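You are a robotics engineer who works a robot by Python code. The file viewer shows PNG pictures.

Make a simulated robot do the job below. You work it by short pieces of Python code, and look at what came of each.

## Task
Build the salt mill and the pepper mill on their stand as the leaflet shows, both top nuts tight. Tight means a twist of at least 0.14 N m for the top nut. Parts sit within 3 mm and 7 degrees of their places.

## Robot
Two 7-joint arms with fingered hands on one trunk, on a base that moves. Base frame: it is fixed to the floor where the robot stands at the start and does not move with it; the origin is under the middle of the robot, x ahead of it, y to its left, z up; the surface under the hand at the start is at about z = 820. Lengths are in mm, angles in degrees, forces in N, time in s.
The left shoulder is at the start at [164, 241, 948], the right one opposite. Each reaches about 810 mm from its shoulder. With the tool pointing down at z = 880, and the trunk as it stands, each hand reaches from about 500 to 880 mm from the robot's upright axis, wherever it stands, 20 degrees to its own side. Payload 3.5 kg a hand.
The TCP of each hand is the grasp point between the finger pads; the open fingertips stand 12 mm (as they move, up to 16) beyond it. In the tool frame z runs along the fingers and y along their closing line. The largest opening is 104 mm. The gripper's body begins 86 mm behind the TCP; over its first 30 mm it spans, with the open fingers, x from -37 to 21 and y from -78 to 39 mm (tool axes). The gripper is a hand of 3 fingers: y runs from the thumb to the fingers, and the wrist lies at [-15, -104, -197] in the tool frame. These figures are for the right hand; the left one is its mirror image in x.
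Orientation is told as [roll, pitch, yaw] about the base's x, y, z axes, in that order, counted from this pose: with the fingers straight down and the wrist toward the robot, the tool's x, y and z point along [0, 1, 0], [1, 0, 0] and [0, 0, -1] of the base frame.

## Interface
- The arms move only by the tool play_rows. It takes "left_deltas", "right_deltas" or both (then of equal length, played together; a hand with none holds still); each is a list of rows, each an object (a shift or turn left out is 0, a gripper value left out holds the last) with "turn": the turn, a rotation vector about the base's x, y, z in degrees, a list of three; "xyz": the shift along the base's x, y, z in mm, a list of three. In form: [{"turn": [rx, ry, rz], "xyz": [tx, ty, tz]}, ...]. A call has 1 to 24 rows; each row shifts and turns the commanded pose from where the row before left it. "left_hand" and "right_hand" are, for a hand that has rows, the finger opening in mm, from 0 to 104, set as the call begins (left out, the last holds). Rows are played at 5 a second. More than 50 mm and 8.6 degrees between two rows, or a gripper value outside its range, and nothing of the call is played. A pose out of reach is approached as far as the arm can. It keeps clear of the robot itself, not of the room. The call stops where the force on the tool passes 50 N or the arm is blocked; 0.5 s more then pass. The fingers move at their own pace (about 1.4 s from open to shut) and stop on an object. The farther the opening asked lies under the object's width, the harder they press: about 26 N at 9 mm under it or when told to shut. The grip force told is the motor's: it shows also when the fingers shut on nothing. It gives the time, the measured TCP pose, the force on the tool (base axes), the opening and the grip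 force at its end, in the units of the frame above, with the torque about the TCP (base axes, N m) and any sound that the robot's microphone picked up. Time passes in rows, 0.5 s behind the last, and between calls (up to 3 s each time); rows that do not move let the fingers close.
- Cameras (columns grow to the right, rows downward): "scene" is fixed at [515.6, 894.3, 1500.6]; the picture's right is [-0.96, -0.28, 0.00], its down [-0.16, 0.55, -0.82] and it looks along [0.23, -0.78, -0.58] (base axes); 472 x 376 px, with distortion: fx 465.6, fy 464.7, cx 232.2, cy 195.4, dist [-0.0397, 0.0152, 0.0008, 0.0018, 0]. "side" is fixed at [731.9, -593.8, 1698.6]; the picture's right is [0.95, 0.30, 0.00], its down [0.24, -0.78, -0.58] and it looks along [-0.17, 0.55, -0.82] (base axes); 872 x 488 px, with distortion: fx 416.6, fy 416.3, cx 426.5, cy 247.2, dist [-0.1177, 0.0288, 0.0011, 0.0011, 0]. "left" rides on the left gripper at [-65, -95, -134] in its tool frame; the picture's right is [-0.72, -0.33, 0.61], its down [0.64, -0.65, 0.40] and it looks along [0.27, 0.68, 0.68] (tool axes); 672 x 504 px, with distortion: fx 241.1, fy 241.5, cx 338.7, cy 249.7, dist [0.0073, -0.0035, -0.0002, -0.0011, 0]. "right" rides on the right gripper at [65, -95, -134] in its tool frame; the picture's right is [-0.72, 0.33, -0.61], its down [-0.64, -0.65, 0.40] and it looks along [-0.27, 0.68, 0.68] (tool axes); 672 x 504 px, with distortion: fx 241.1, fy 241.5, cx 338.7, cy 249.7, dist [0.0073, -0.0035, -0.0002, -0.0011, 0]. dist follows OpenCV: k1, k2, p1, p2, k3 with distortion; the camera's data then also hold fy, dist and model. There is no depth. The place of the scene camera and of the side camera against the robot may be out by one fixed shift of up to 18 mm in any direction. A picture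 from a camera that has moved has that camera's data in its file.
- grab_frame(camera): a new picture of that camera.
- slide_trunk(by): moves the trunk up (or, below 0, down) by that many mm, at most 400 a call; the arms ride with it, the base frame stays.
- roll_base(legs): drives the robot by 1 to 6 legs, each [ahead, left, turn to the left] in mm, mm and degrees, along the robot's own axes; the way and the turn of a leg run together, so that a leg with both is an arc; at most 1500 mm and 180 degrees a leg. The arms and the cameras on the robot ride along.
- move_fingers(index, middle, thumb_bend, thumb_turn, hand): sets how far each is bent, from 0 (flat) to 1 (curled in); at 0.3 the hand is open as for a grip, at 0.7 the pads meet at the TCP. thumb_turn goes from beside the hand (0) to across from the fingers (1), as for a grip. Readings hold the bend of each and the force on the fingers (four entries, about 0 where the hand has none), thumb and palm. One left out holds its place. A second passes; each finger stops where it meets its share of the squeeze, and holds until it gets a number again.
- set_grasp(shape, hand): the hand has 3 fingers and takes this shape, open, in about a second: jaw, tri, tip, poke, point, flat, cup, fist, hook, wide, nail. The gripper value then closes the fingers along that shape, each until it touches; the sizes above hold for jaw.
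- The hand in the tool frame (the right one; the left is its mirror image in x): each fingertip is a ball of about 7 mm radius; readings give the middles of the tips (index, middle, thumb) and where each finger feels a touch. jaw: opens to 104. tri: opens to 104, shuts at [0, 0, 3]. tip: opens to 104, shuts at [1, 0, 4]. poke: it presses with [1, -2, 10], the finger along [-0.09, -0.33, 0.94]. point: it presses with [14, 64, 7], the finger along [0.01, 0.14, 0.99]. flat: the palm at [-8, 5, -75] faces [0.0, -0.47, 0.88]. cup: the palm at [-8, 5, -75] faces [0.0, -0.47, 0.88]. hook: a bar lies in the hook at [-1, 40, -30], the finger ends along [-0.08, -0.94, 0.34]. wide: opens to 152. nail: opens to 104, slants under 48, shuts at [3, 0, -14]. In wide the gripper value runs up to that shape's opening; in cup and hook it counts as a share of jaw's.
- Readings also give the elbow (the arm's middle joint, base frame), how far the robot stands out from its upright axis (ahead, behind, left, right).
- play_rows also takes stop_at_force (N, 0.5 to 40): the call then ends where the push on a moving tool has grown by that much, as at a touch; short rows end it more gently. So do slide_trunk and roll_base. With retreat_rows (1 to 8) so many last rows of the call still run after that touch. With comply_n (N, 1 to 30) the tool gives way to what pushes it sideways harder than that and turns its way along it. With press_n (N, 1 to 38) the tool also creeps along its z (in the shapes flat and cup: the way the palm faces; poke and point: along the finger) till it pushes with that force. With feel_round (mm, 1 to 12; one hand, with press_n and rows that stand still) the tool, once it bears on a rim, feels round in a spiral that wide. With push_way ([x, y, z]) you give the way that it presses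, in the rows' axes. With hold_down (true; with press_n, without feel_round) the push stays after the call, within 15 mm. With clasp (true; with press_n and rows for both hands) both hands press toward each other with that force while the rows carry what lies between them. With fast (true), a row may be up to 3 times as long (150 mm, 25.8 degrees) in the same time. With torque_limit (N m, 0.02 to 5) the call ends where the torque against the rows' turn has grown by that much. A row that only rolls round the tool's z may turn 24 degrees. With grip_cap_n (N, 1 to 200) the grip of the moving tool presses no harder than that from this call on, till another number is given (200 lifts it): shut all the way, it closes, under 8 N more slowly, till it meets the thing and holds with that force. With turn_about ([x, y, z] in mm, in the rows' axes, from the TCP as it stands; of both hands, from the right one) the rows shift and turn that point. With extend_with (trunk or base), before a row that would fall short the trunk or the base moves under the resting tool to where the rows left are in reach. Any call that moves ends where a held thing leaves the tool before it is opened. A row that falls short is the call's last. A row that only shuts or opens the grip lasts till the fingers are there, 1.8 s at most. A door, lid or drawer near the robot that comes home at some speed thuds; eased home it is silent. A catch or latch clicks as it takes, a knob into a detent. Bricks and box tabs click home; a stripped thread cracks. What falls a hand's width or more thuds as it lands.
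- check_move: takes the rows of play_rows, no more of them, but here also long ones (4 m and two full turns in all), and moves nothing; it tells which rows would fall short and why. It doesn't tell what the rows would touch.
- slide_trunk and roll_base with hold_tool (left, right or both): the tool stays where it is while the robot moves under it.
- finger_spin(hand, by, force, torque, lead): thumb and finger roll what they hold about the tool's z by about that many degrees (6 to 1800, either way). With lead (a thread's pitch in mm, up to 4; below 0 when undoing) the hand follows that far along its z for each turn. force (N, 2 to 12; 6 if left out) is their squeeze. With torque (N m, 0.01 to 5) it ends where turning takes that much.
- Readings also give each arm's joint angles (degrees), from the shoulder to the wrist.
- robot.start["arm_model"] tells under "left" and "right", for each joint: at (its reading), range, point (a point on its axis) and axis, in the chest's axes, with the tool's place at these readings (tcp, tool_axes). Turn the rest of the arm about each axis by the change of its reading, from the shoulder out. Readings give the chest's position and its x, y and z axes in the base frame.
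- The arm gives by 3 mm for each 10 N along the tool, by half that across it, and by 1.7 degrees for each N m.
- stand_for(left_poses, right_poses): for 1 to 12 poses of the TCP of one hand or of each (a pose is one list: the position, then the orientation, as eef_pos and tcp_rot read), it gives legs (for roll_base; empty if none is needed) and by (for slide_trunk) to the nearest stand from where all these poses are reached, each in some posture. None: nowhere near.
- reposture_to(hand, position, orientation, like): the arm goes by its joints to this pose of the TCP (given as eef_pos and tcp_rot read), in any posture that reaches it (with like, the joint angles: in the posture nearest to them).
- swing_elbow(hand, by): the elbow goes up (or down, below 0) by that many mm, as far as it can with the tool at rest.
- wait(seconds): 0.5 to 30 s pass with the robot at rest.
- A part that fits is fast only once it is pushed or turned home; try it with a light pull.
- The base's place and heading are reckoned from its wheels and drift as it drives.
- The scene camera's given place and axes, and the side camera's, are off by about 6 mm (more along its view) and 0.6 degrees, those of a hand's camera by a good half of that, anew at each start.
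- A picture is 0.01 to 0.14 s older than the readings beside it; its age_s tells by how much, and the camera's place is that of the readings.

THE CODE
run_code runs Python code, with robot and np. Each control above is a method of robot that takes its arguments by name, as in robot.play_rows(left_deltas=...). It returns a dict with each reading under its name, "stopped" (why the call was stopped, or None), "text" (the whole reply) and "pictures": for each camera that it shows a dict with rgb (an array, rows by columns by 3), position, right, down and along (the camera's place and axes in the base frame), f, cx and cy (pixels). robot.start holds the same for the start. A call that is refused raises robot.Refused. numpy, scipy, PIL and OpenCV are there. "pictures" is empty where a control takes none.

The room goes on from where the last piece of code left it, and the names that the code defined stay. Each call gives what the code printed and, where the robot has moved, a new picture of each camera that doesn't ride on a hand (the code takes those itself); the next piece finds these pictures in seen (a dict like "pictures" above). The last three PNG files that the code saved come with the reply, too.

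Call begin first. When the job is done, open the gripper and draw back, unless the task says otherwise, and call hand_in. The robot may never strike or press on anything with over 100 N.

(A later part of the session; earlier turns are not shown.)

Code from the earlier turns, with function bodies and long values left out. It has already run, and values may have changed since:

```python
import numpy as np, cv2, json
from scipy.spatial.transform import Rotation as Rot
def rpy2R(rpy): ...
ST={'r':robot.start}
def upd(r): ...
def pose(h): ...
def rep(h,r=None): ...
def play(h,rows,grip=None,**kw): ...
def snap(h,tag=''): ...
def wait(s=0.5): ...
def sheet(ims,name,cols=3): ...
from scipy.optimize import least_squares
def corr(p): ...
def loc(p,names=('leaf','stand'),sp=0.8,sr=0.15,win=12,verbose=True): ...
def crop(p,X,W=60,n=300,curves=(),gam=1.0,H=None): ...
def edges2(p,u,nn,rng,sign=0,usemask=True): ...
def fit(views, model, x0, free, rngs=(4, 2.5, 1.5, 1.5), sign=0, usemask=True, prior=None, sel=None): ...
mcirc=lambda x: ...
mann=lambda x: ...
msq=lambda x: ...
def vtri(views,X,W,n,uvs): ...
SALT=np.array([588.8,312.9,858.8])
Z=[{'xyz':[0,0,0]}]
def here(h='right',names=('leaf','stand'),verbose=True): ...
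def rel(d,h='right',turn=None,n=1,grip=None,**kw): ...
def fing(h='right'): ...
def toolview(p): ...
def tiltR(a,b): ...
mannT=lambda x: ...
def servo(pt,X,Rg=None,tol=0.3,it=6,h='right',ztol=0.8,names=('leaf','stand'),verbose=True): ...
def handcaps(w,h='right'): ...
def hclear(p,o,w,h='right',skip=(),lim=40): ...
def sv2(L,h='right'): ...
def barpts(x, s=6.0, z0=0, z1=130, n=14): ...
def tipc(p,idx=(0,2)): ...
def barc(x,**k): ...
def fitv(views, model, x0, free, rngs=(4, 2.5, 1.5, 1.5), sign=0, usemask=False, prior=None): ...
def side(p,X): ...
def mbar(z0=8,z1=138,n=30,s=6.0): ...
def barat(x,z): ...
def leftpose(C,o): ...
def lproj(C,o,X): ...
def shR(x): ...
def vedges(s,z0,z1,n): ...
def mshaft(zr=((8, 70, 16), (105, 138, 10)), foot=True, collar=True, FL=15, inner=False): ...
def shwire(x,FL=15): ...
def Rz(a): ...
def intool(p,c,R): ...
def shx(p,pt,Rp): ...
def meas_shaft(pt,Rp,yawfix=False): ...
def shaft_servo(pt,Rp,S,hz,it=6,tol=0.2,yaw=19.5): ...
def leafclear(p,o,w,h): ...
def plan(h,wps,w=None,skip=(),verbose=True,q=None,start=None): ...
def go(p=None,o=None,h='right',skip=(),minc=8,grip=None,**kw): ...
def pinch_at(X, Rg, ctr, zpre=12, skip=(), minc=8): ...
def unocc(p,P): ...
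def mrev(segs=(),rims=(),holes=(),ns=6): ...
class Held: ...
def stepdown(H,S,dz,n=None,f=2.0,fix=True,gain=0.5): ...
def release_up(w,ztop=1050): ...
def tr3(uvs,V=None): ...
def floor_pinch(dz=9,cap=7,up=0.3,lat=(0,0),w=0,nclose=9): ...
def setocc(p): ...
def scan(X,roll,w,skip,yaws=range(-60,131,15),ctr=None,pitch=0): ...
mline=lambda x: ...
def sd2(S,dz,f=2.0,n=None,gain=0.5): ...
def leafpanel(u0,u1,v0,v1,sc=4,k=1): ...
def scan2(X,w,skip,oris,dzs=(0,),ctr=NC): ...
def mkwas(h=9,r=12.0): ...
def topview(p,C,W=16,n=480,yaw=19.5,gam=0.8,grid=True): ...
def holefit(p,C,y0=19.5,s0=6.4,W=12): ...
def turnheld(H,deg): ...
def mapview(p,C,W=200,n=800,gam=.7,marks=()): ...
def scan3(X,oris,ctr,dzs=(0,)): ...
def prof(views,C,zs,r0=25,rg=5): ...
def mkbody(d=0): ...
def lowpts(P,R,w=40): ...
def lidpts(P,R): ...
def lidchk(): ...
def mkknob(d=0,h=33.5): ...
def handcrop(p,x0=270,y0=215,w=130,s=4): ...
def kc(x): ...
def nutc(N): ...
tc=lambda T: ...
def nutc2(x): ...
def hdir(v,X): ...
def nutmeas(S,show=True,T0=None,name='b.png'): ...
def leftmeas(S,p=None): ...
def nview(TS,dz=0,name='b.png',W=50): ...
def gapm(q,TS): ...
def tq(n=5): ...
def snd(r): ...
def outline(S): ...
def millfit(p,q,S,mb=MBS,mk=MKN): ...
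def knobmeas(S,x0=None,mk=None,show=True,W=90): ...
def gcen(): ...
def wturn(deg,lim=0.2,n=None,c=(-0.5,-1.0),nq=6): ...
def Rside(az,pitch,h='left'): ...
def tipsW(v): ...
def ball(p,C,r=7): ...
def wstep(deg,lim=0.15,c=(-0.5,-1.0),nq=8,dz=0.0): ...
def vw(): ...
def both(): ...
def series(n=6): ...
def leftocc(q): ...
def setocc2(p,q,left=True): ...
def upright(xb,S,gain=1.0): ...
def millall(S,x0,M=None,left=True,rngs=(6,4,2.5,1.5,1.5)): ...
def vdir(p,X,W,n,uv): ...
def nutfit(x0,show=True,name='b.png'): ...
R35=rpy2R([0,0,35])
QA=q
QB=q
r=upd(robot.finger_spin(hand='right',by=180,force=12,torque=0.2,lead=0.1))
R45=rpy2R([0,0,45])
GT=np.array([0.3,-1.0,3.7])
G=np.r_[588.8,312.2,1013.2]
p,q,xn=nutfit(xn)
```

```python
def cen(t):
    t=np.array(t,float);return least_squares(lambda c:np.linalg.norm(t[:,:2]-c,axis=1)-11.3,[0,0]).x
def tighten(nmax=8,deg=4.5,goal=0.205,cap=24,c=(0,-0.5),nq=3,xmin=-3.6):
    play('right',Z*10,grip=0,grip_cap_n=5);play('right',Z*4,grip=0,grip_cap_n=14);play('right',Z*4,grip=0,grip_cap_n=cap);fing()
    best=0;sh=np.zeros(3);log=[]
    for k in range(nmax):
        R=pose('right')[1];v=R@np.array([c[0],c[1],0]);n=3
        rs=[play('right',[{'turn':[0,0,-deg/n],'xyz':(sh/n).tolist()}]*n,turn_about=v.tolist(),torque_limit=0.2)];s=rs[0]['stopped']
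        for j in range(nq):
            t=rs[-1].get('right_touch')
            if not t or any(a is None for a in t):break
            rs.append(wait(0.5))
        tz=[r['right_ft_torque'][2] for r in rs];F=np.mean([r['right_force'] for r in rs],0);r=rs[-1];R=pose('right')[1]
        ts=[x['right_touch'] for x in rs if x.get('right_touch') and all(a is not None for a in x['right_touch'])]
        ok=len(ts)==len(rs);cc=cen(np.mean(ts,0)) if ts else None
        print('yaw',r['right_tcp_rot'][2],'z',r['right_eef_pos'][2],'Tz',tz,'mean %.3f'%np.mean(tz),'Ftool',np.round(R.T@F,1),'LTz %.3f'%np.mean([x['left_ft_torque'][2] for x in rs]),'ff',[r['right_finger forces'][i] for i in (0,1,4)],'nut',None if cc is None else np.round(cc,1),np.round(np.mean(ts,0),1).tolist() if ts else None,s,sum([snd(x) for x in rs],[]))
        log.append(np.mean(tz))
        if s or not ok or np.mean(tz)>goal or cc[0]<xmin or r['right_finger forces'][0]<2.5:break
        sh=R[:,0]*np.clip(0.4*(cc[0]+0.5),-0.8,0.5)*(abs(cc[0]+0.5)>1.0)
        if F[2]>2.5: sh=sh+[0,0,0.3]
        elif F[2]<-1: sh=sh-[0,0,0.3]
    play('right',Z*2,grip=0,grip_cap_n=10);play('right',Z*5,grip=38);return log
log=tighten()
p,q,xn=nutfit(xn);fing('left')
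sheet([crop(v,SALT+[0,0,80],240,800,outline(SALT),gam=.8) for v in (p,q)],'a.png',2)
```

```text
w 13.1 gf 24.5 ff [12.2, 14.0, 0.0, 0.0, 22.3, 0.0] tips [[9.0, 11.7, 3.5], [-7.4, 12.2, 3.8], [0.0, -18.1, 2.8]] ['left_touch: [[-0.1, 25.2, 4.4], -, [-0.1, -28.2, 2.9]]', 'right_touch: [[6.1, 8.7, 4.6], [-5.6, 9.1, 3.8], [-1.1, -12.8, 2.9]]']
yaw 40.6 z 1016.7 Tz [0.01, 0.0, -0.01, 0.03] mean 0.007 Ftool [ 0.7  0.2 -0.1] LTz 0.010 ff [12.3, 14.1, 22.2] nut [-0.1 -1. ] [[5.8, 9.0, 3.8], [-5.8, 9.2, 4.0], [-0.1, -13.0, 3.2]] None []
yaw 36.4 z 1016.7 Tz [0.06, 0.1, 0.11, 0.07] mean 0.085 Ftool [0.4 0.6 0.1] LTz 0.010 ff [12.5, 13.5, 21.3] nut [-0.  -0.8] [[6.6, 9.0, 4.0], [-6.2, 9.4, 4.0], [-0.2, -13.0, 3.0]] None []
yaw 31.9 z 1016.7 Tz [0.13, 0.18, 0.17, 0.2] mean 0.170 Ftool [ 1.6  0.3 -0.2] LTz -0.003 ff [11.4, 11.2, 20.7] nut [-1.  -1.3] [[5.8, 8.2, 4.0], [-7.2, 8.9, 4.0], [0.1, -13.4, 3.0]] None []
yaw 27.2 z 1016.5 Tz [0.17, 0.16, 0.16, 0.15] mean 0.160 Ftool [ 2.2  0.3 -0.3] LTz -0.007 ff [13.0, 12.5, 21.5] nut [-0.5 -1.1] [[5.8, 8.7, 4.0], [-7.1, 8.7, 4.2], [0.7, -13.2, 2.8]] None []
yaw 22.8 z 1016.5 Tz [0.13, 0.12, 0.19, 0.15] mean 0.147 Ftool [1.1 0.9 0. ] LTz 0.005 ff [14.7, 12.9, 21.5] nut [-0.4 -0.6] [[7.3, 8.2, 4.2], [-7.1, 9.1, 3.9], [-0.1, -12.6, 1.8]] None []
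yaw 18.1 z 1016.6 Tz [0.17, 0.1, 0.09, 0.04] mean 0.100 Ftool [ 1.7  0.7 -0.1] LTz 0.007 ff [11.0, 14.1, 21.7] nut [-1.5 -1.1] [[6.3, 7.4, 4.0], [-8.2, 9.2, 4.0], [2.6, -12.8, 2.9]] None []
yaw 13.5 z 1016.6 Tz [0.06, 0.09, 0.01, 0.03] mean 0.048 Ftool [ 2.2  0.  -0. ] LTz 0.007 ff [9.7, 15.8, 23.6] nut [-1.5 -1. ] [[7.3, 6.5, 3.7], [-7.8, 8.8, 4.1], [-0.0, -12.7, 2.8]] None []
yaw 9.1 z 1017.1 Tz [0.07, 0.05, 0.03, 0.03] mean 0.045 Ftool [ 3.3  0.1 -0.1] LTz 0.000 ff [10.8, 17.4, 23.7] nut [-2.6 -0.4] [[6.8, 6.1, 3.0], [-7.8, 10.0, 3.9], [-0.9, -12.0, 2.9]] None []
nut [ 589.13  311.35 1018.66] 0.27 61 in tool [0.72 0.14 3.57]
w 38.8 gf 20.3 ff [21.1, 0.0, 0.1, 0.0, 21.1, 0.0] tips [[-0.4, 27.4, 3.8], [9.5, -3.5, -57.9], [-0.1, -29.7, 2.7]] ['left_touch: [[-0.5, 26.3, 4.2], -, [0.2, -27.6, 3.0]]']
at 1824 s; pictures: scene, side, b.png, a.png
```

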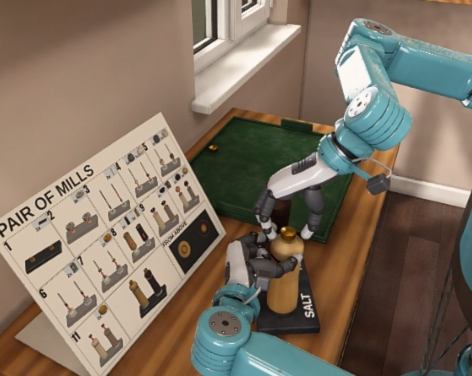

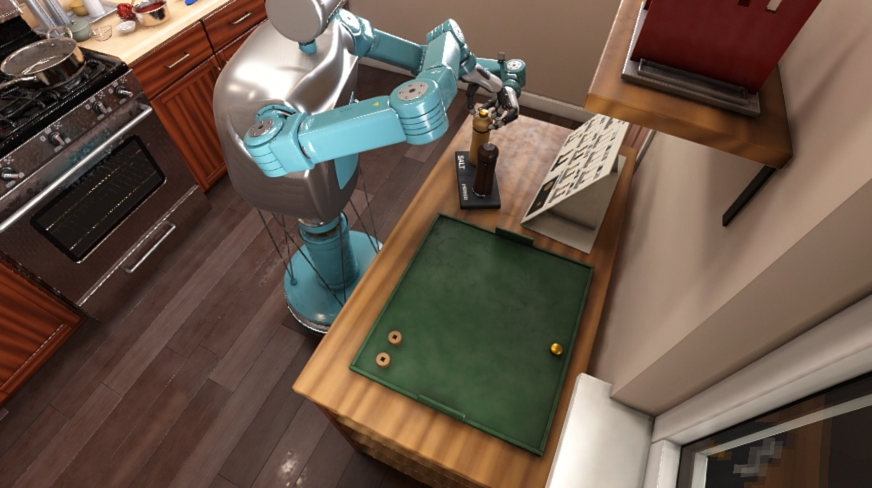

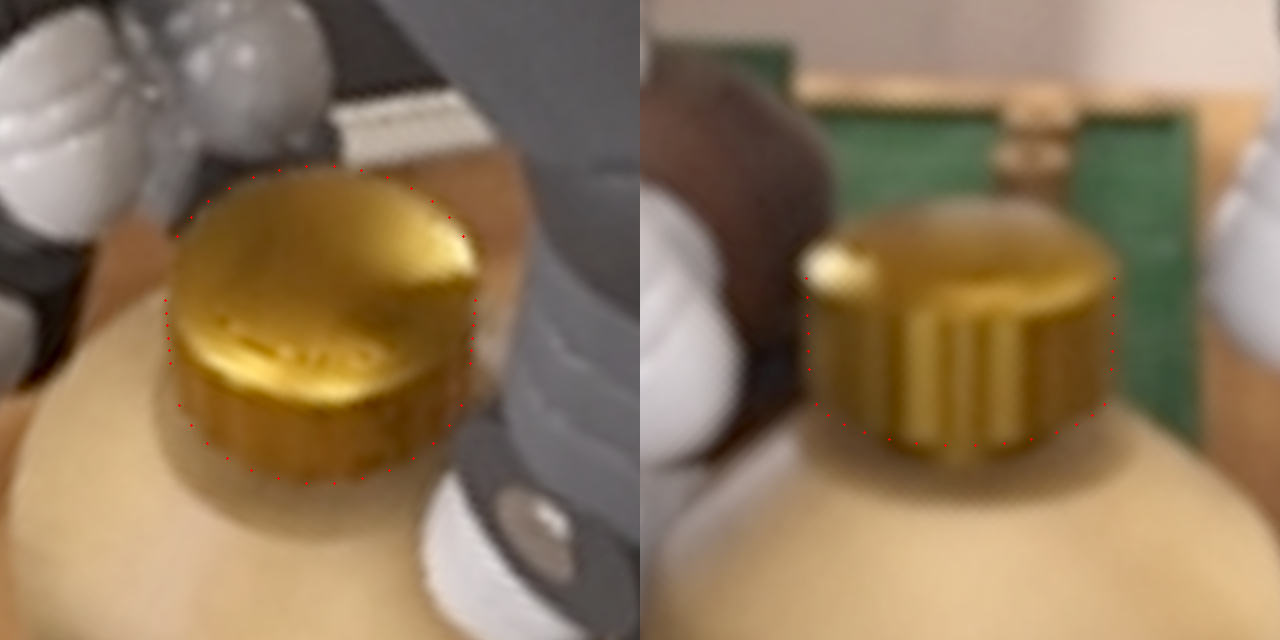

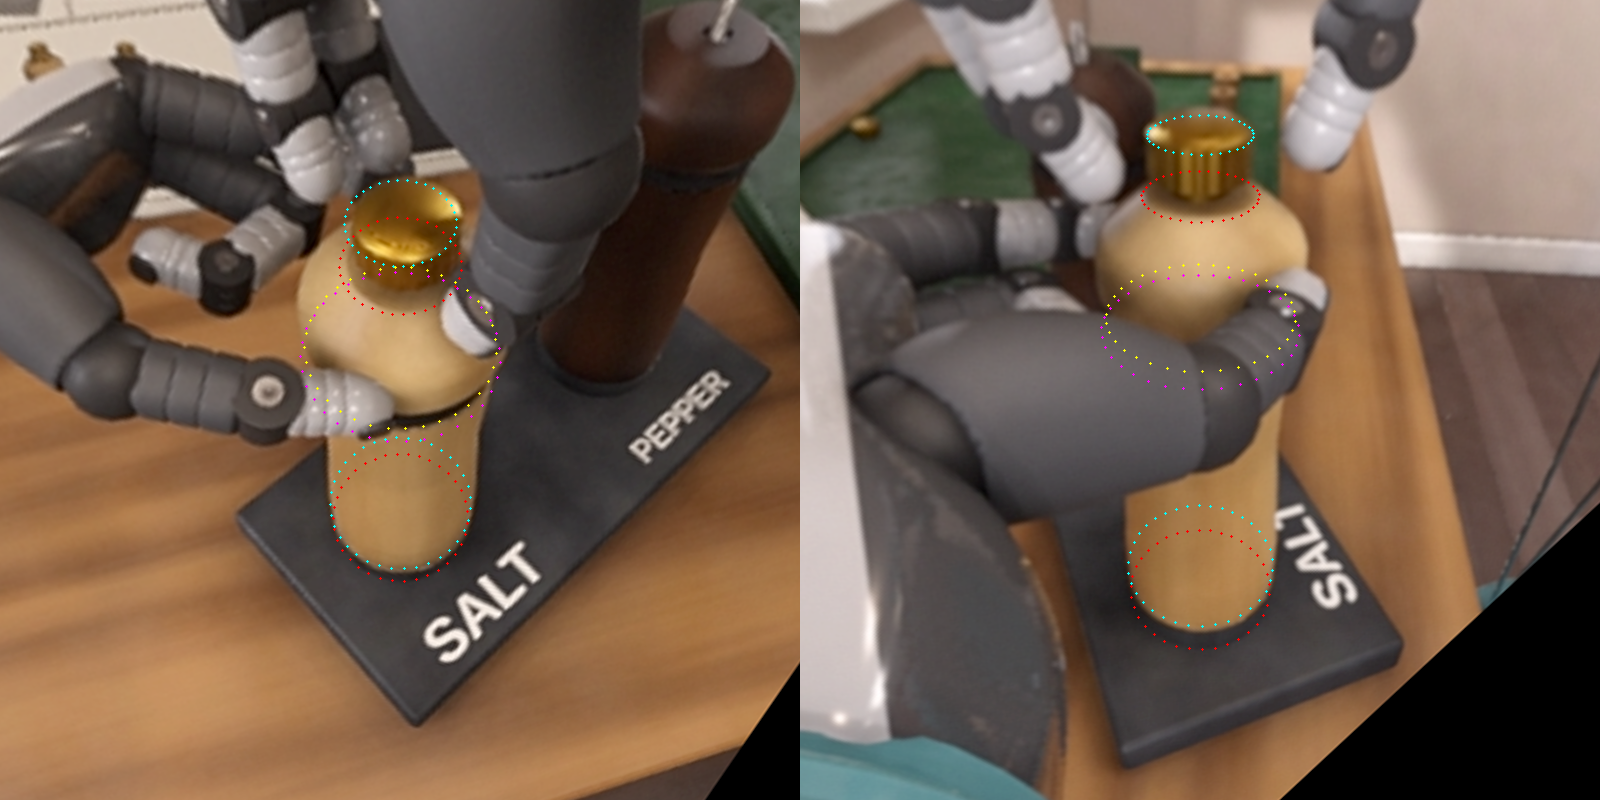

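```python
def rewind(G,Rg,GT=np.array([0.3,-1.0,3.7])):
    p=here(verbose=False);cur=p['tv']+p['Rv']@GT;rv=Rot.from_matrix(Rg@p['Rv'].T).as_rotvec(degrees=True);n=int(max(1,np.linalg.norm(rv)//4))
    play('right',[{'turn':(rv/n).tolist(),'xyz':((G-cur)/n).tolist()}]*n,turn_about=(p['Rv']@GT).tolist(),stop_at_force=3)
    return servo(GT,G,Rg,tol=0.45,it=3,ztol=0.6,verbose=False)
def brisk(lim=0.2,cap=25,tot=24,n=8,c=(0,-0.8),nq=3,side=0.0):
    play('right',Z*10,grip=0,grip_cap_n=5);play('right',Z*4,grip=0,grip_cap_n=14);play('right',Z*4,grip=0,grip_cap_n=cap);fing()
    R=pose('right')[1];v=R@np.array([c[0],c[1],0]);y0=ST['r']['right_tcp_rot'][2];t0=ST['r']['right_ft_torque'][2]
    rs=[play('right',[{'turn':[0,0,-tot/n],'xyz':(R[:,0]*side/n).tolist()}]*n,turn_about=v.tolist(),torque_limit=lim)];s=rs[0]['stopped']
    for j in range(nq):
        t=rs[-1].get('right_touch')
        if not t or any(a is None for a in t):break
        rs.append(wait(0.5))
    r=rs[-1];tz=[x['right_ft_torque'][2] for x in rs];F=pose('right')[1].T@np.mean([x['right_force'] for x in rs],0)
    play('right',Z*2,grip=0,grip_cap_n=10);play('right',Z*5,grip=38)
    print('turned',round(y0-r['right_tcp_rot'][2],1),'T before',t0,'Tz',tz,'mean %.3f'%np.mean(tz),'Ftool',np.round(F,1),'LTz %.3f'%np.mean([x['left_ft_torque'][2] for x in rs]),'ff',r['right_finger forces'],r.get('right_touch'),'|',s,sum([snd(x) for x in rs],[]))
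    return tz,s
QC=q
G=np.r_[xn[:2],1013.2];p=rewind(G,R45)
tz,s=brisk(0.2,tot=18,n=6)
p,q,xn=nutfit(xn);fing('left')
sheet([crop(v,xn[:3]-[0,0,12],50,600,gam=.7) for v in (QB,QC,q)],'a.png',3)
```

```text
w 14.6 gf 24.7 ff [12.9, 10.0, 0.1, 0.0, 23.0, 0.0] tips [[9.3, 13.6, 4.5], [-8.9, 13.9, 3.2], [0.8, -15.9, 3.3]] ['left_touch: [[0.1, 25.7, 3.7], -, [0.4, -26.3, 2.9]]', 'right_touch: [[6.3, 9.6, 4.8], [-7.0, 9.4, 2.6], [0.2, -12.5, 2.7]]']
turned 17.5 T before -0.02 Tz [0.13, 0.12, 0.23, 0.16] mean 0.160 Ftool [ 2.5 -0.4 -0.3] LTz 0.000 ff [13.7, 13.0, 0.0, 0.0, 23.1, 0.1] [[6.3, 8.6, 3.7], [-7.5, 11.2, 4.1], [0.3, -10.5, 2.8]] | None []
nut [ 590.12  310.8  1017.62] 0.3 48 in tool [-2.42 -0.12  4.77]
w 39.4 gf 20.1 ff [20.7, 0.0, 0.0, 0.0, 20.7, 0.0] tips [[0.3, 29.5, 4.3], [9.5, -3.5, -57.9], [0.2, -29.1, 3.3]] ['left_touch: [[0.0, 27.4, 4.3], -, [0.9, -26.1, 2.5]]']
at 1842 s; pictures: scene, side, b.png, a.png
```

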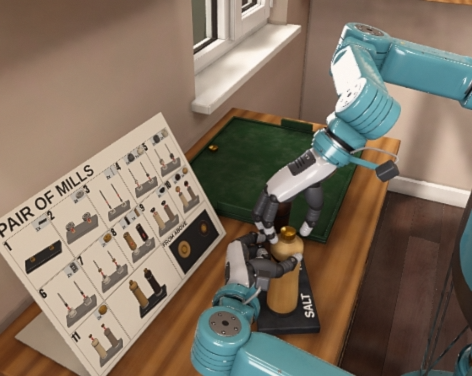

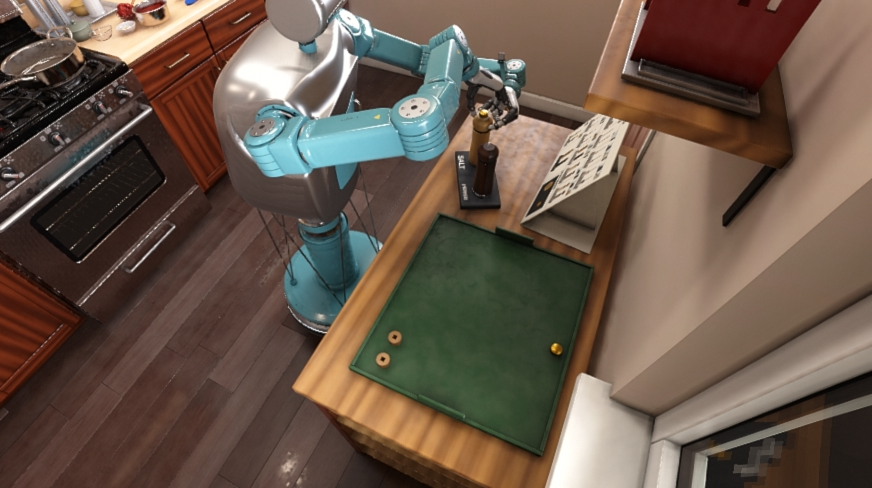

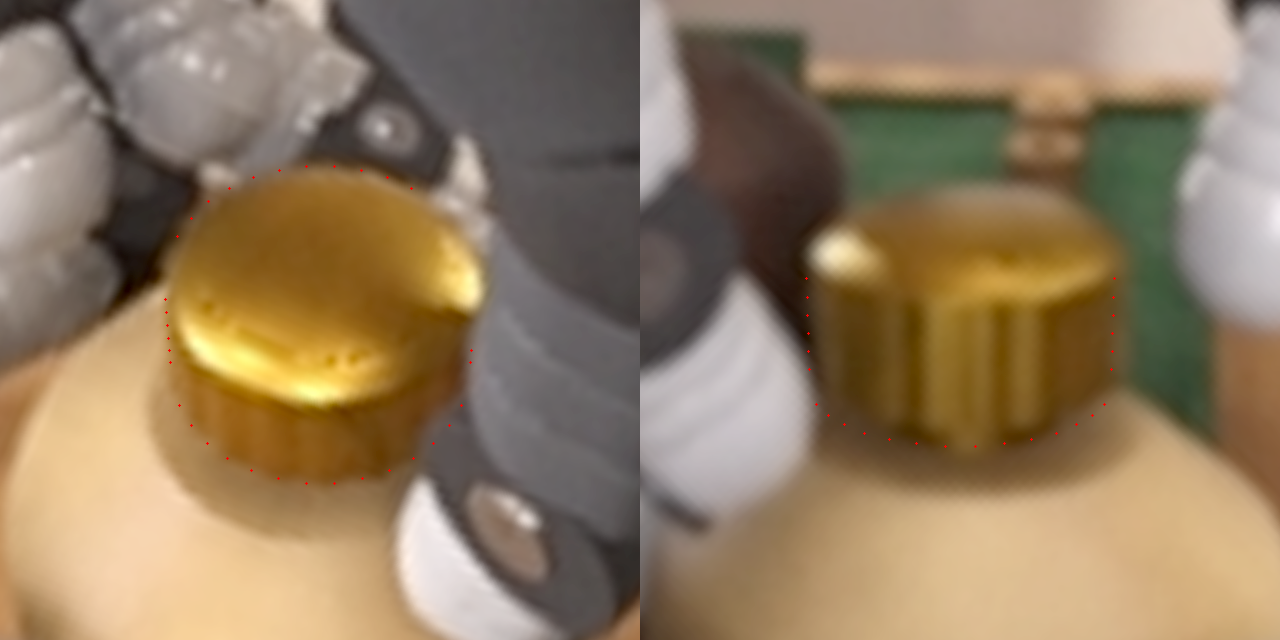

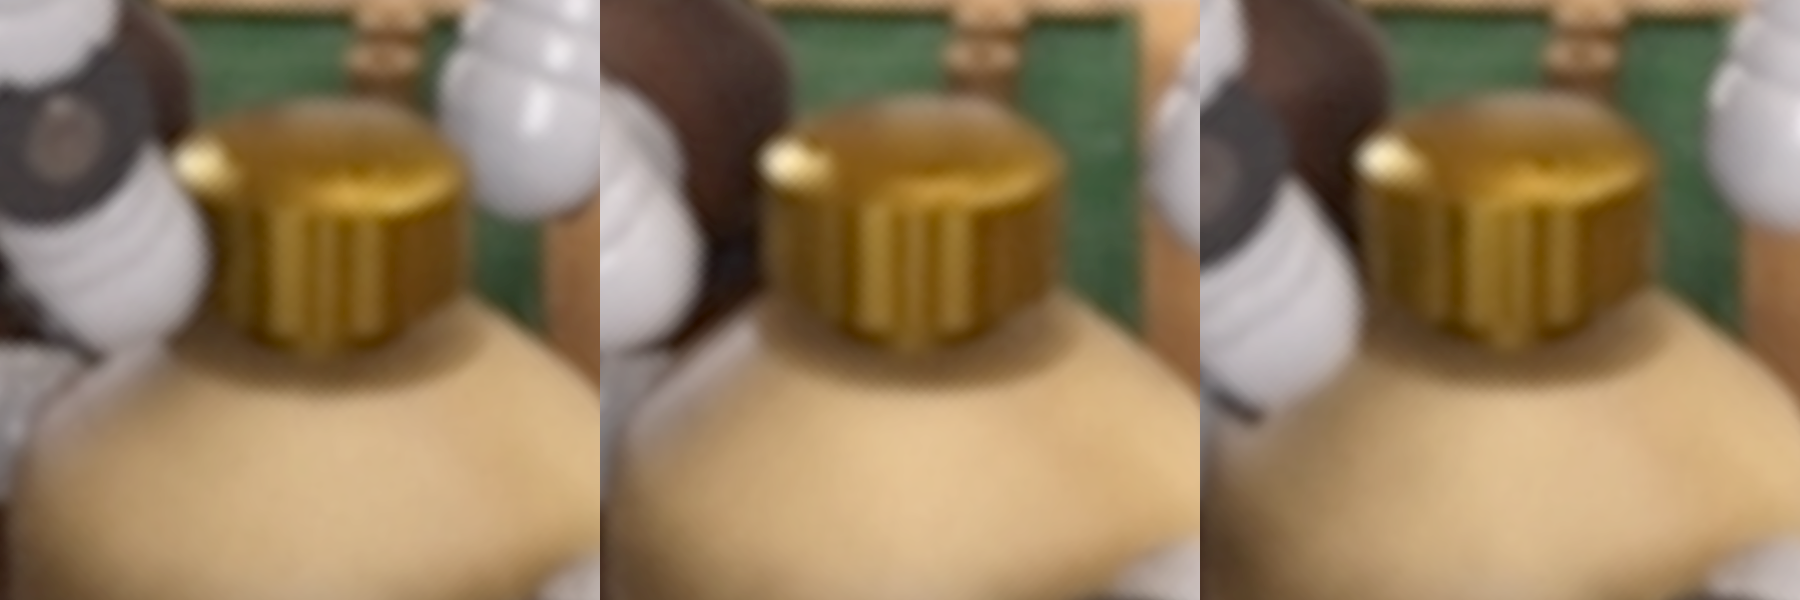

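```python
G=np.r_[589.6,311.2,1013.2];R36=rpy2R([0,0,36]);p=rewind(G,R36)
play('right',Z*10,grip=0,grip_cap_n=5);play('right',Z*4,grip=0,grip_cap_n=14);play('right',Z*4,grip=0,grip_cap_n=24);fing()
FILM=[(snap('right'),snap('left'),ST['r'])]
for k in range(9):
    R=pose('right')[1];v=R@np.array([0,-0.8,0])
    r=play('right',[{'turn':[0,0,-2.5]}],turn_about=v.tolist());r2=wait(0.5);FILM.append((snap('right'),snap('left'),r2))
    t=r2.get('right_touch');ok=t and all(a is not None for a in t)
    print(r2['right_tcp_rot'][2],r['right_ft_torque'][2],r2['right_ft_torque'][2],np.round(R.T@r2['right_force'],1),[r2['right_finger forces'][i] for i in (0,1,4)],r2['right_fingertips'],t,snd(r),snd(r2))
    if not ok or cen(t)[0]<-4.5 or r2['right_finger forces'][0]<2.5:break
play('right',Z*2,grip=0,grip_cap_n=10);play('right',Z*5,grip=38)
ims=[];ims2=[]
for a,b,r in FILM:
    b=loc(b,verbose=False);ims.append(crop(b,[G[0],G[1],1013],32,640,gam=.7)[300:400])
    a=corr(a);ims2.append(crop(a,a['tv']+a['Rv']@[0,0,3.5],48,400,gam=.7))
sheet(ims,'a.png',1);sheet(ims2,'b.png',5)
```

```text
w 12.4 gf 23.9 ff [14.8, 8.3, 0.1, 0.1, 21.6, 0.0] tips [[11.0, 12.4, 4.3], [-9.4, 11.1, 2.8], [-1.8, -17.8, 3.4]] ['left_touch: [[1.1, 25.3, 3.7], -, [0.2, -27.6, 2.2]]', 'right_touch: [[8.2, 8.3, 3.9], [-6.1, 7.9, 3.6], [-1.4, -12.3, 3.0]]']
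33.5 -0.01 -0.04 [-0.8  0.4 -0.6] [16.2, 10.0, 22.4] [[9.3, 12.9, 3.6], [-10.2, 12.5, 2.5], [-1.8, -17.8, 3.4]] [[7.1, 8.9, 3.9], [-6.9, 8.0, 3.4], [-0.9, -13.0, 3.0]] [] []
31.1 -0.01 0.0 [ 0.4 -0.  -1.1] [16.2, 10.2, 22.3] [[9.3, 12.9, 3.6], [-10.2, 12.5, 2.5], [-1.8, -17.8, 3.4]] [[6.6, 8.8, 3.4], [-6.9, 7.9, 4.3], [-0.9, -12.8, 2.8]] [] []
28.6 0.03 0.0 [-0.3  0.9  0.3] [20.9, 12.8, 23.7] [[6.0, 12.5, 3.8], [-10.2, 11.0, 4.0], [-1.6, -18.4, 3.1]] [[4.7, 10.4, 4.1], [-7.6, 8.1, 3.7], [-1.1, -13.7, 2.7]] [] []
26.1 0.03 0.03 [ 0.4 -0.1  0.1] [14.9, 9.0, 22.1] [[9.6, 11.7, 4.2], [-8.8, 10.7, 4.1], [-1.6, -17.3, 3.9]] [[8.1, 9.6, 4.2], [-7.1, 7.6, 4.1], [-1.6, -12.9, 3.4]] [] []
23.8 -0.03 0.09 [-0.4  1.5  0.2] [20.0, 10.4, 24.8] [[4.7, 14.2, 3.8], [-8.8, 11.1, 2.9], [-1.7, -18.4, 2.7]] [[3.6, 10.0, 3.6], [-5.8, 7.6, 3.8], [-0.3, -12.8, 2.7]] [] []
21.3 0.03 0.04 [-1.1  0.2  0.2] [17.6, 7.3, 23.7] [[7.6, 14.1, 4.0], [-8.8, 11.1, 2.9], [-1.7, -18.4, 2.7]] [[5.4, 10.3, 3.4], [-4.7, 7.7, 3.9], [-1.1, -12.7, 3.4]] [] []
18.6 0.06 0.06 [-0.8  0.5 -0.4] [17.0, 7.2, 23.4] [[7.6, 14.1, 4.0], [-7.6, 11.5, 3.3], [-3.1, -18.1, 2.9]] [[5.0, 9.8, 4.0], [-5.9, 9.1, 4.6], [-0.4, -13.2, 2.8]] [] []
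16.2 0.08 0.1 [-0.2  0.9  0. ] [16.7, 7.1, 23.3] [[7.6, 14.1, 4.0], [-8.0, 11.7, 3.2], [-2.4, -17.3, 2.4]] [[4.7, 9.8, 3.9], [-5.9, 8.4, 3.2], [-2.8, -13.0, 3.1]] [] []
13.7 0.08 0.1 [ 0.9 -0.3  0.1] [18.2, 6.3, 23.6] [[5.9, 13.1, 4.0], [-8.8, 11.4, 2.8], [-3.6, -18.1, 2.6]] [[4.8, 8.9, 4.2], [-6.9, 7.1, 2.9], [-2.0, -13.7, 2.8]] [] []
at 1864 s; pictures: scene, side, a.png, b.png
```

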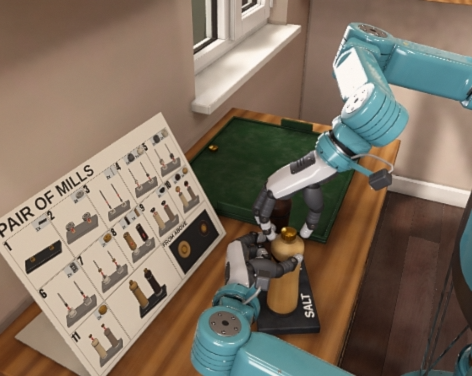

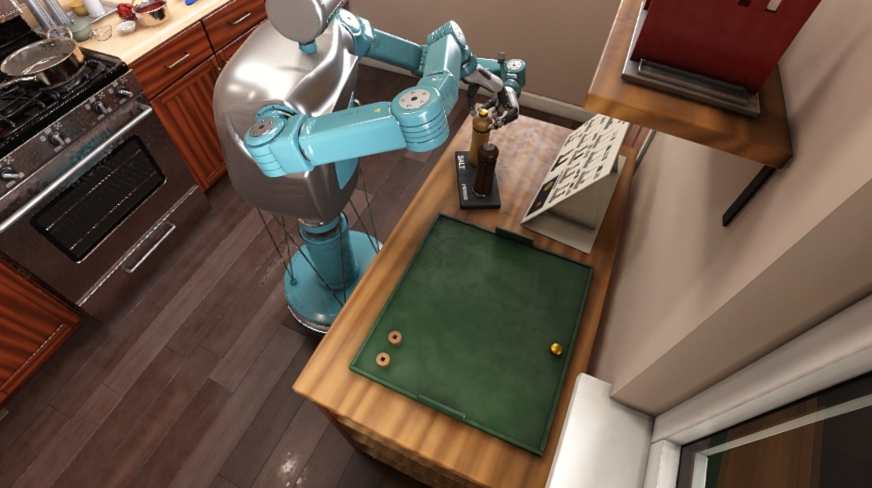

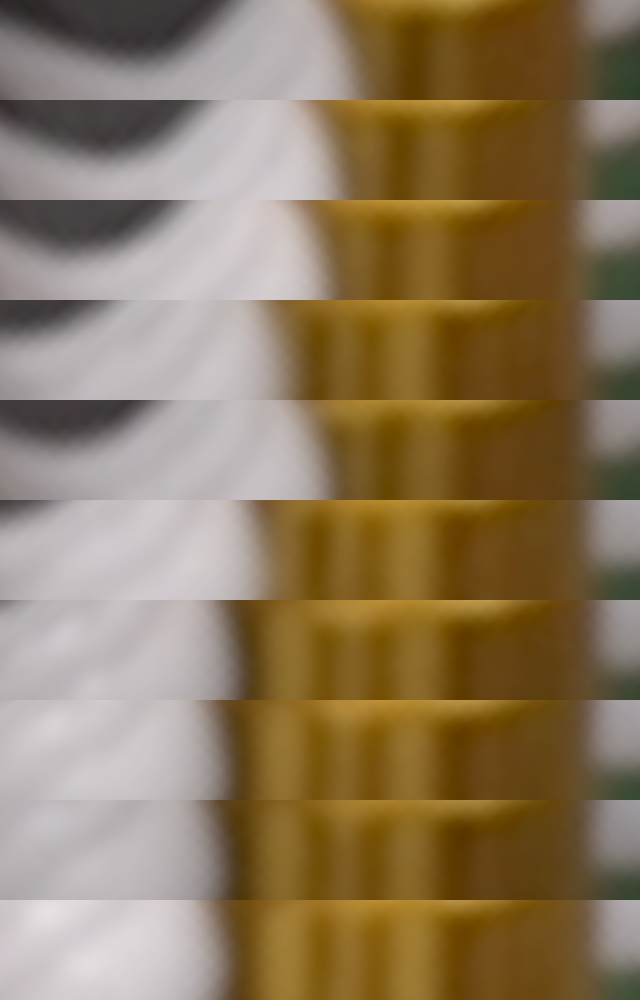

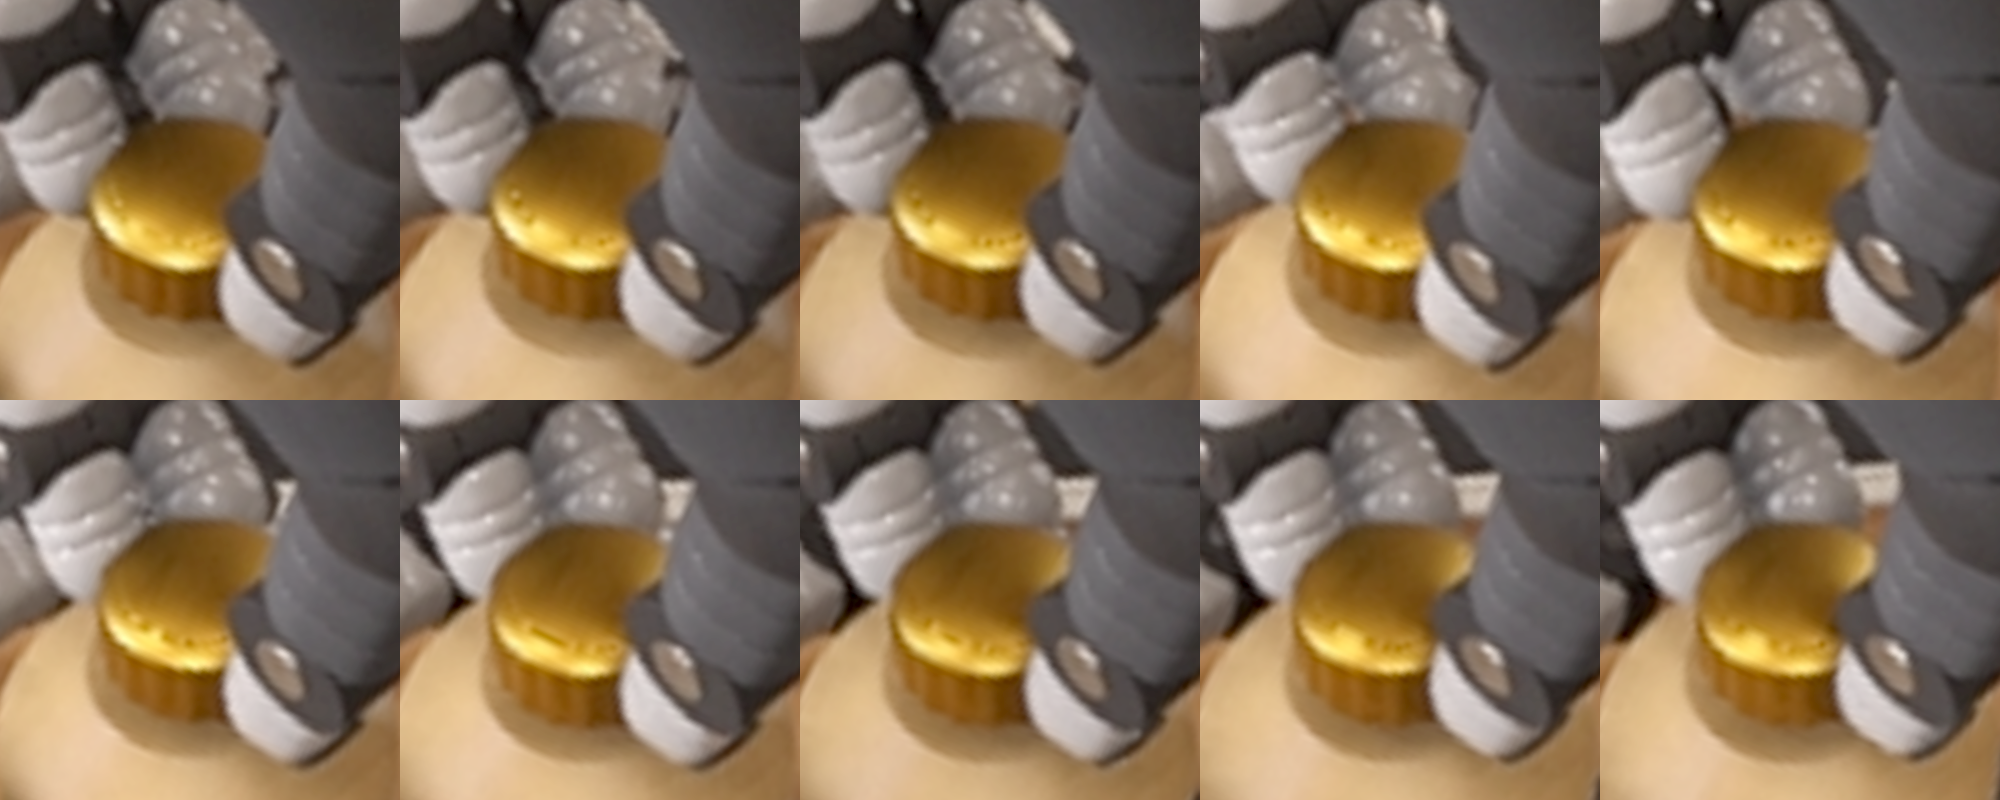

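```python
def stroke(cap=17,deg=5,nmax=9,goal=0.205,c=(0,-0.8),nq=1,xmin=-4.5,film=False):
    play('right',Z*10,grip=0,grip_cap_n=5);play('right',Z*3,grip=0,grip_cap_n=min(cap,11));play('right',Z*3,grip=0,grip_cap_n=cap);fing();log=[]
    for k in range(nmax):
        R=pose('right')[1];v=R@np.array([c[0],c[1],0])
        rs=[play('right',[{'turn':[0,0,-deg/2]}]*2,turn_about=v.tolist())];good=lambda r:r.get('right_touch') and r['right_touch'][0] is not None and r['right_touch'][2] is not None
        for j in range(nq):
            if good(rs[-1]):rs.append(wait(0.5))
        tz=[r['right_ft_torque'][2] for r in rs]
        if np.mean(tz)>goal-0.02:
            for j in range(4):
                if good(rs[-1]):rs.append(wait(0.5))
            tz=[r['right_ft_torque'][2] for r in rs]
        r=rs[-1];log.append(tz);t=r.get('right_touch')
        print(r['right_tcp_rot'][2],tz,'mean %.3f'%np.mean(tz),np.round(R.T@np.mean([x['right_force'] for x in rs],0),1),[r['right_finger forces'][i] for i in (0,1,4)],np.array(r['right_fingertips'])[:,:2].tolist(),sum([snd(x) for x in rs],[]),rs[0]['stopped'])
        if rs[0]['stopped'] or not good(r) or np.mean(tz)>goal or r['right_finger forces'][0]<1.5:break
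        if t[1] is not None and cen(t)[0]<xmin:break
    play('right',Z*2,grip=0,grip_cap_n=8);play('right',Z*5,grip=38);return log
p,q,xn=nutfit(xn,show=False)
R48=rpy2R([0,0,48])
G=np.r_[xn[:2],1013.2];p=rewind(G,R48,GT=np.array([-0.5,-1.0,3.7]))
log=stroke(17)
p,q,xn=nutfit(xn);fing('left')
```

```text
nut [ 588.36  312.   1018.6 ] 0.33 60 in tool [ 1.64 -1.59  3.89]
w 16.8 gf 11.5 ff [6.5, 6.8, 0.0, 0.0, 11.6, 0.0] tips [[8.5, 13.1, 3.5], [-7.7, 13.8, 3.6], [0.3, -17.1, 2.9]] ['left_touch: [[0.4, 25.0, 4.0], -, [-0.5, -27.9, 3.0]]', 'right_touch: [[6.5, 9.3, 4.5], [-5.8, 10.0, 2.8], [-0.4, -12.2, 3.2]]']
43.4 [0.03, 0.03] mean 0.030 [-1.1 -0.6 -0.4] [6.3, 7.1, 11.7] [[8.5, 13.1], [-7.7, 13.8], [-1.7, -16.4]] [] None
38.4 [0.07, 0.05] mean 0.060 [ 0.4 -0.2  0.2] [8.3, 8.4, 15.4] [[8.8, 11.9], [-9.4, 14.0], [-1.7, -16.4]] [] None
33.4 [0.11, 0.07] mean 0.090 [0.6 0.3 0.9] [7.3, 9.4, 14.6] [[8.4, 12.2], [-9.3, 14.7], [-1.7, -16.4]] [] None
28.6 [0.16, 0.17] mean 0.165 [2.2 0.3 0.4] [8.9, 10.1, 16.0] [[8.4, 12.2], [-9.1, 14.1], [-0.4, -17.0]] [] None
23.1 [0.09, 0.07] mean 0.080 [ 2.9 -0.4 -0.1] [5.4, 11.5, 14.5] [[8.8, 11.6], [-8.5, 14.2], [2.6, -15.7]] [] None
18.4 [0.06, 0.1] mean 0.080 [3.7 0.3 0. ] [5.8, 13.8, 16.3] [[9.8, 10.1], [-8.5, 14.2], [1.0, -16.0]] [] None
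13.6 [0.15, 0.1] mean 0.125 [ 4.  -0.2  0.5] [6.2, 14.1, 16.0] [[8.5, 10.1], [-8.5, 15.7], [-1.0, -15.9]] [] None
nut [ 588.86  310.92 1018.87] 0.29 57 in tool [-1.33  0.51  3.13]
w 38.4 gf 20.3 ff [20.8, 0.0, 0.1, 0.0, 20.8, 0.0] tips [[0.4, 28.2, 4.2], [9.5, -3.5, -57.9], [0.0, -30.4, 2.7]] ['left_touch: [[0.4, 25.7, 4.0], -, [-0.4, -27.6, 3.3]]']
at 1886 s; pictures: scene, side, b.png
```

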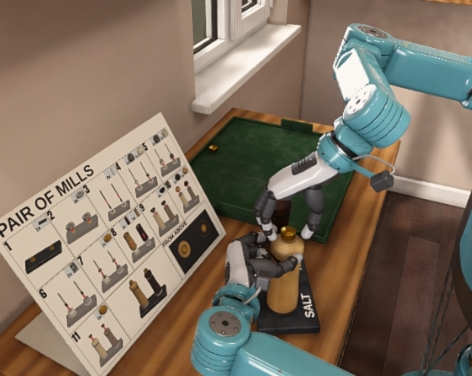

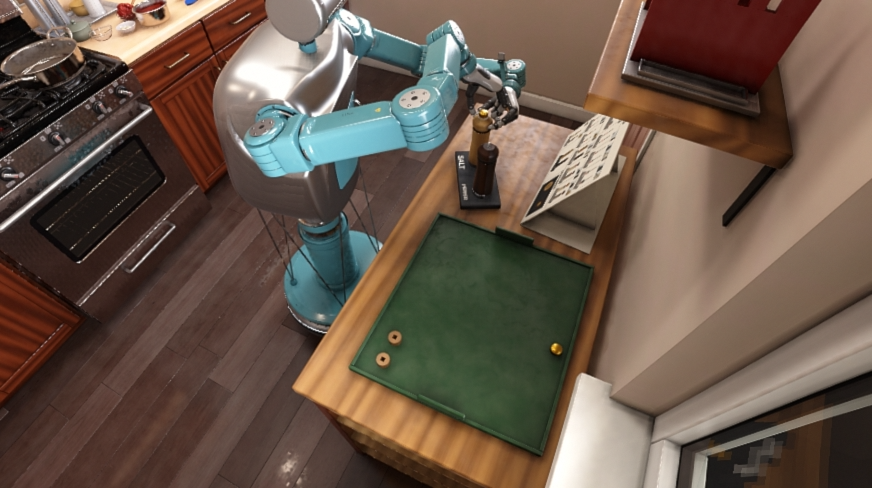

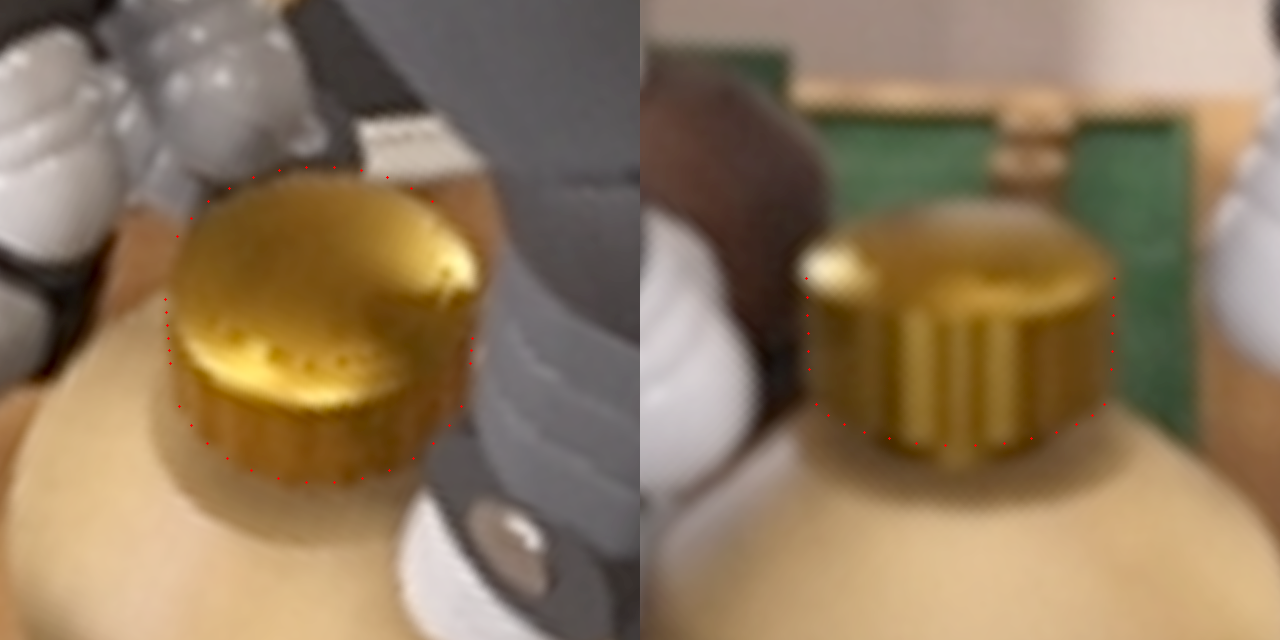

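```python
G=np.r_[xn[:2],1013.2];p=rewind(G,R48,GT=np.array([0.5,-1.0,3.7]))
tz,s=brisk(0.19,cap=20,tot=28,n=7,c=(0,-4.0),nq=4)
p,q,xn=nutfit(xn);fing('left')
```

```text
w 14.5 gf 20.0 ff [9.4, 8.7, 0.0, 0.1, 18.7, 0.1] tips [[8.6, 14.3, 3.9], [-10.3, 13.0, 4.7], [0.3, -15.4, 2.9]] ['left_touch: [[0.2, 24.9, 3.1], -, [0.0, -26.9, 2.6]]', 'right_touch: [[7.6, 10.1, 4.8], [-6.7, 9.1, 3.4], [1.0, -11.1, 3.3]]']
turned 23.2 T before -0.03 Tz [0.18, 0.19, 0.19, 0.16, 0.2] mean 0.184 Ftool [ 2.  -0.2 -0.2] LTz -0.004 ff [11.2, 11.7, 0.0, 0.0, 18.2, 0.0] [[6.6, 8.6, 3.6], [-6.8, 11.3, 3.7], [-0.2, -12.0, 3.9]] | stopped in row 7 (right hand): the torque grew by the amount asked; the commanded pose is now the measured one []
nut [ 589.87  310.34 1018.03] 0.22 51 in tool [-1.67 -0.09  4.03]
w 38.5 gf 19.7 ff [20.7, 0.1, 0.0, 0.1, 20.6, 0.0] tips [[0.2, 28.2, 4.3], [9.5, -3.5, -57.9], [-0.2, -29.0, 3.0]] ['left_touch: [[-0.5, 25.5, 3.8], -, [0.0, -26.8, 3.4]]']
at 1904 s; pictures: scene, side, b.png
```

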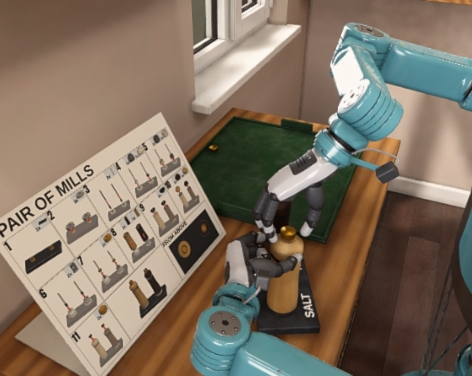

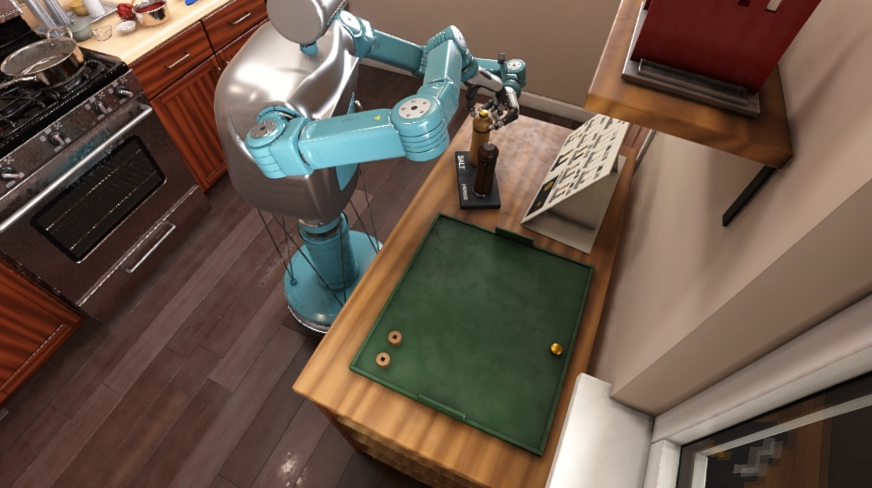

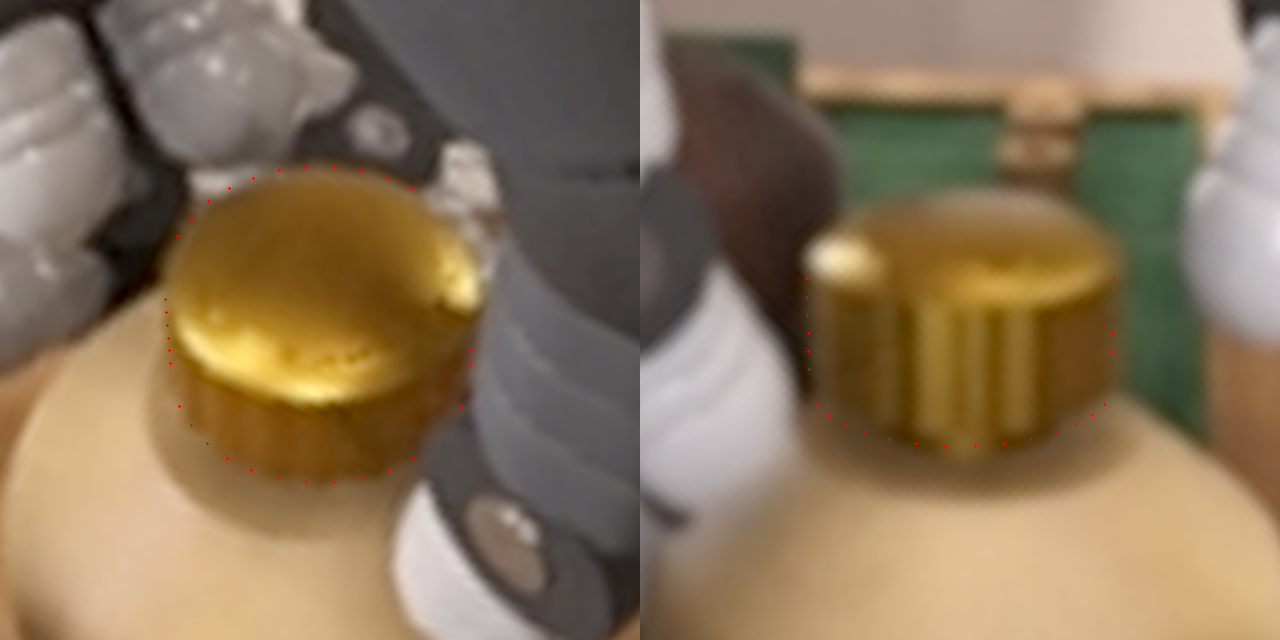

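```python
G=np.r_[xn[:2],1013.2];p=rewind(G,R48,GT=np.array([0.5,-1.0,3.7]))
tz,s=brisk(0.22,cap=21,tot=30,n=7,c=(0,-5.0),nq=4)
p,q,xn=nutfit(xn);fing('left')
sheet([crop(v,SALT+[0,0,80],240,800,outline(SALT),gam=.8) for v in (p,q)],'a.png',2)
```

```text
w 12.2 gf 21.6 ff [12.6, 10.5, 0.0, 0.1, 19.7, 0.1] tips [[9.6, 13.6, 4.2], [-9.5, 12.2, 4.4], [-0.1, -18.0, 2.8]] ['left_touch: [[0.5, 26.6, 3.1], -, [0.1, -26.8, 2.9]]', 'right_touch: [[7.1, 8.8, 4.6], [-5.3, 8.8, 3.9], [0.0, -12.8, 2.9]]']
turned 29.7 T before 0.04 Tz [0.19, 0.19, 0.17, 0.16, 0.13] mean 0.168 Ftool [1.9 0.1 0.1] LTz -0.008 ff [14.8, 7.6, 0.0, 0.1, 20.7, 0.0] [[9.1, 9.0, 4.6], [-5.5, 6.9, 2.6], [2.0, -13.6, 3.3]] | None []
nut [ 590.12  310.11 1017.83] 0.23 59 in tool [ 2.66 -0.86  4.25]
w 38.8 gf 20.4 ff [20.3, 0.0, 0.1, 0.0, 20.3, 0.0] tips [[0.2, 28.2, 4.3], [9.5, -3.5, -57.9], [0.6, -30.3, 2.8]] ['left_touch: [[0.2, 26.4, 3.4], -, [-0.3, -27.4, 3.5]]']
at 1920 s; pictures: scene, side, b.png, a.png
```

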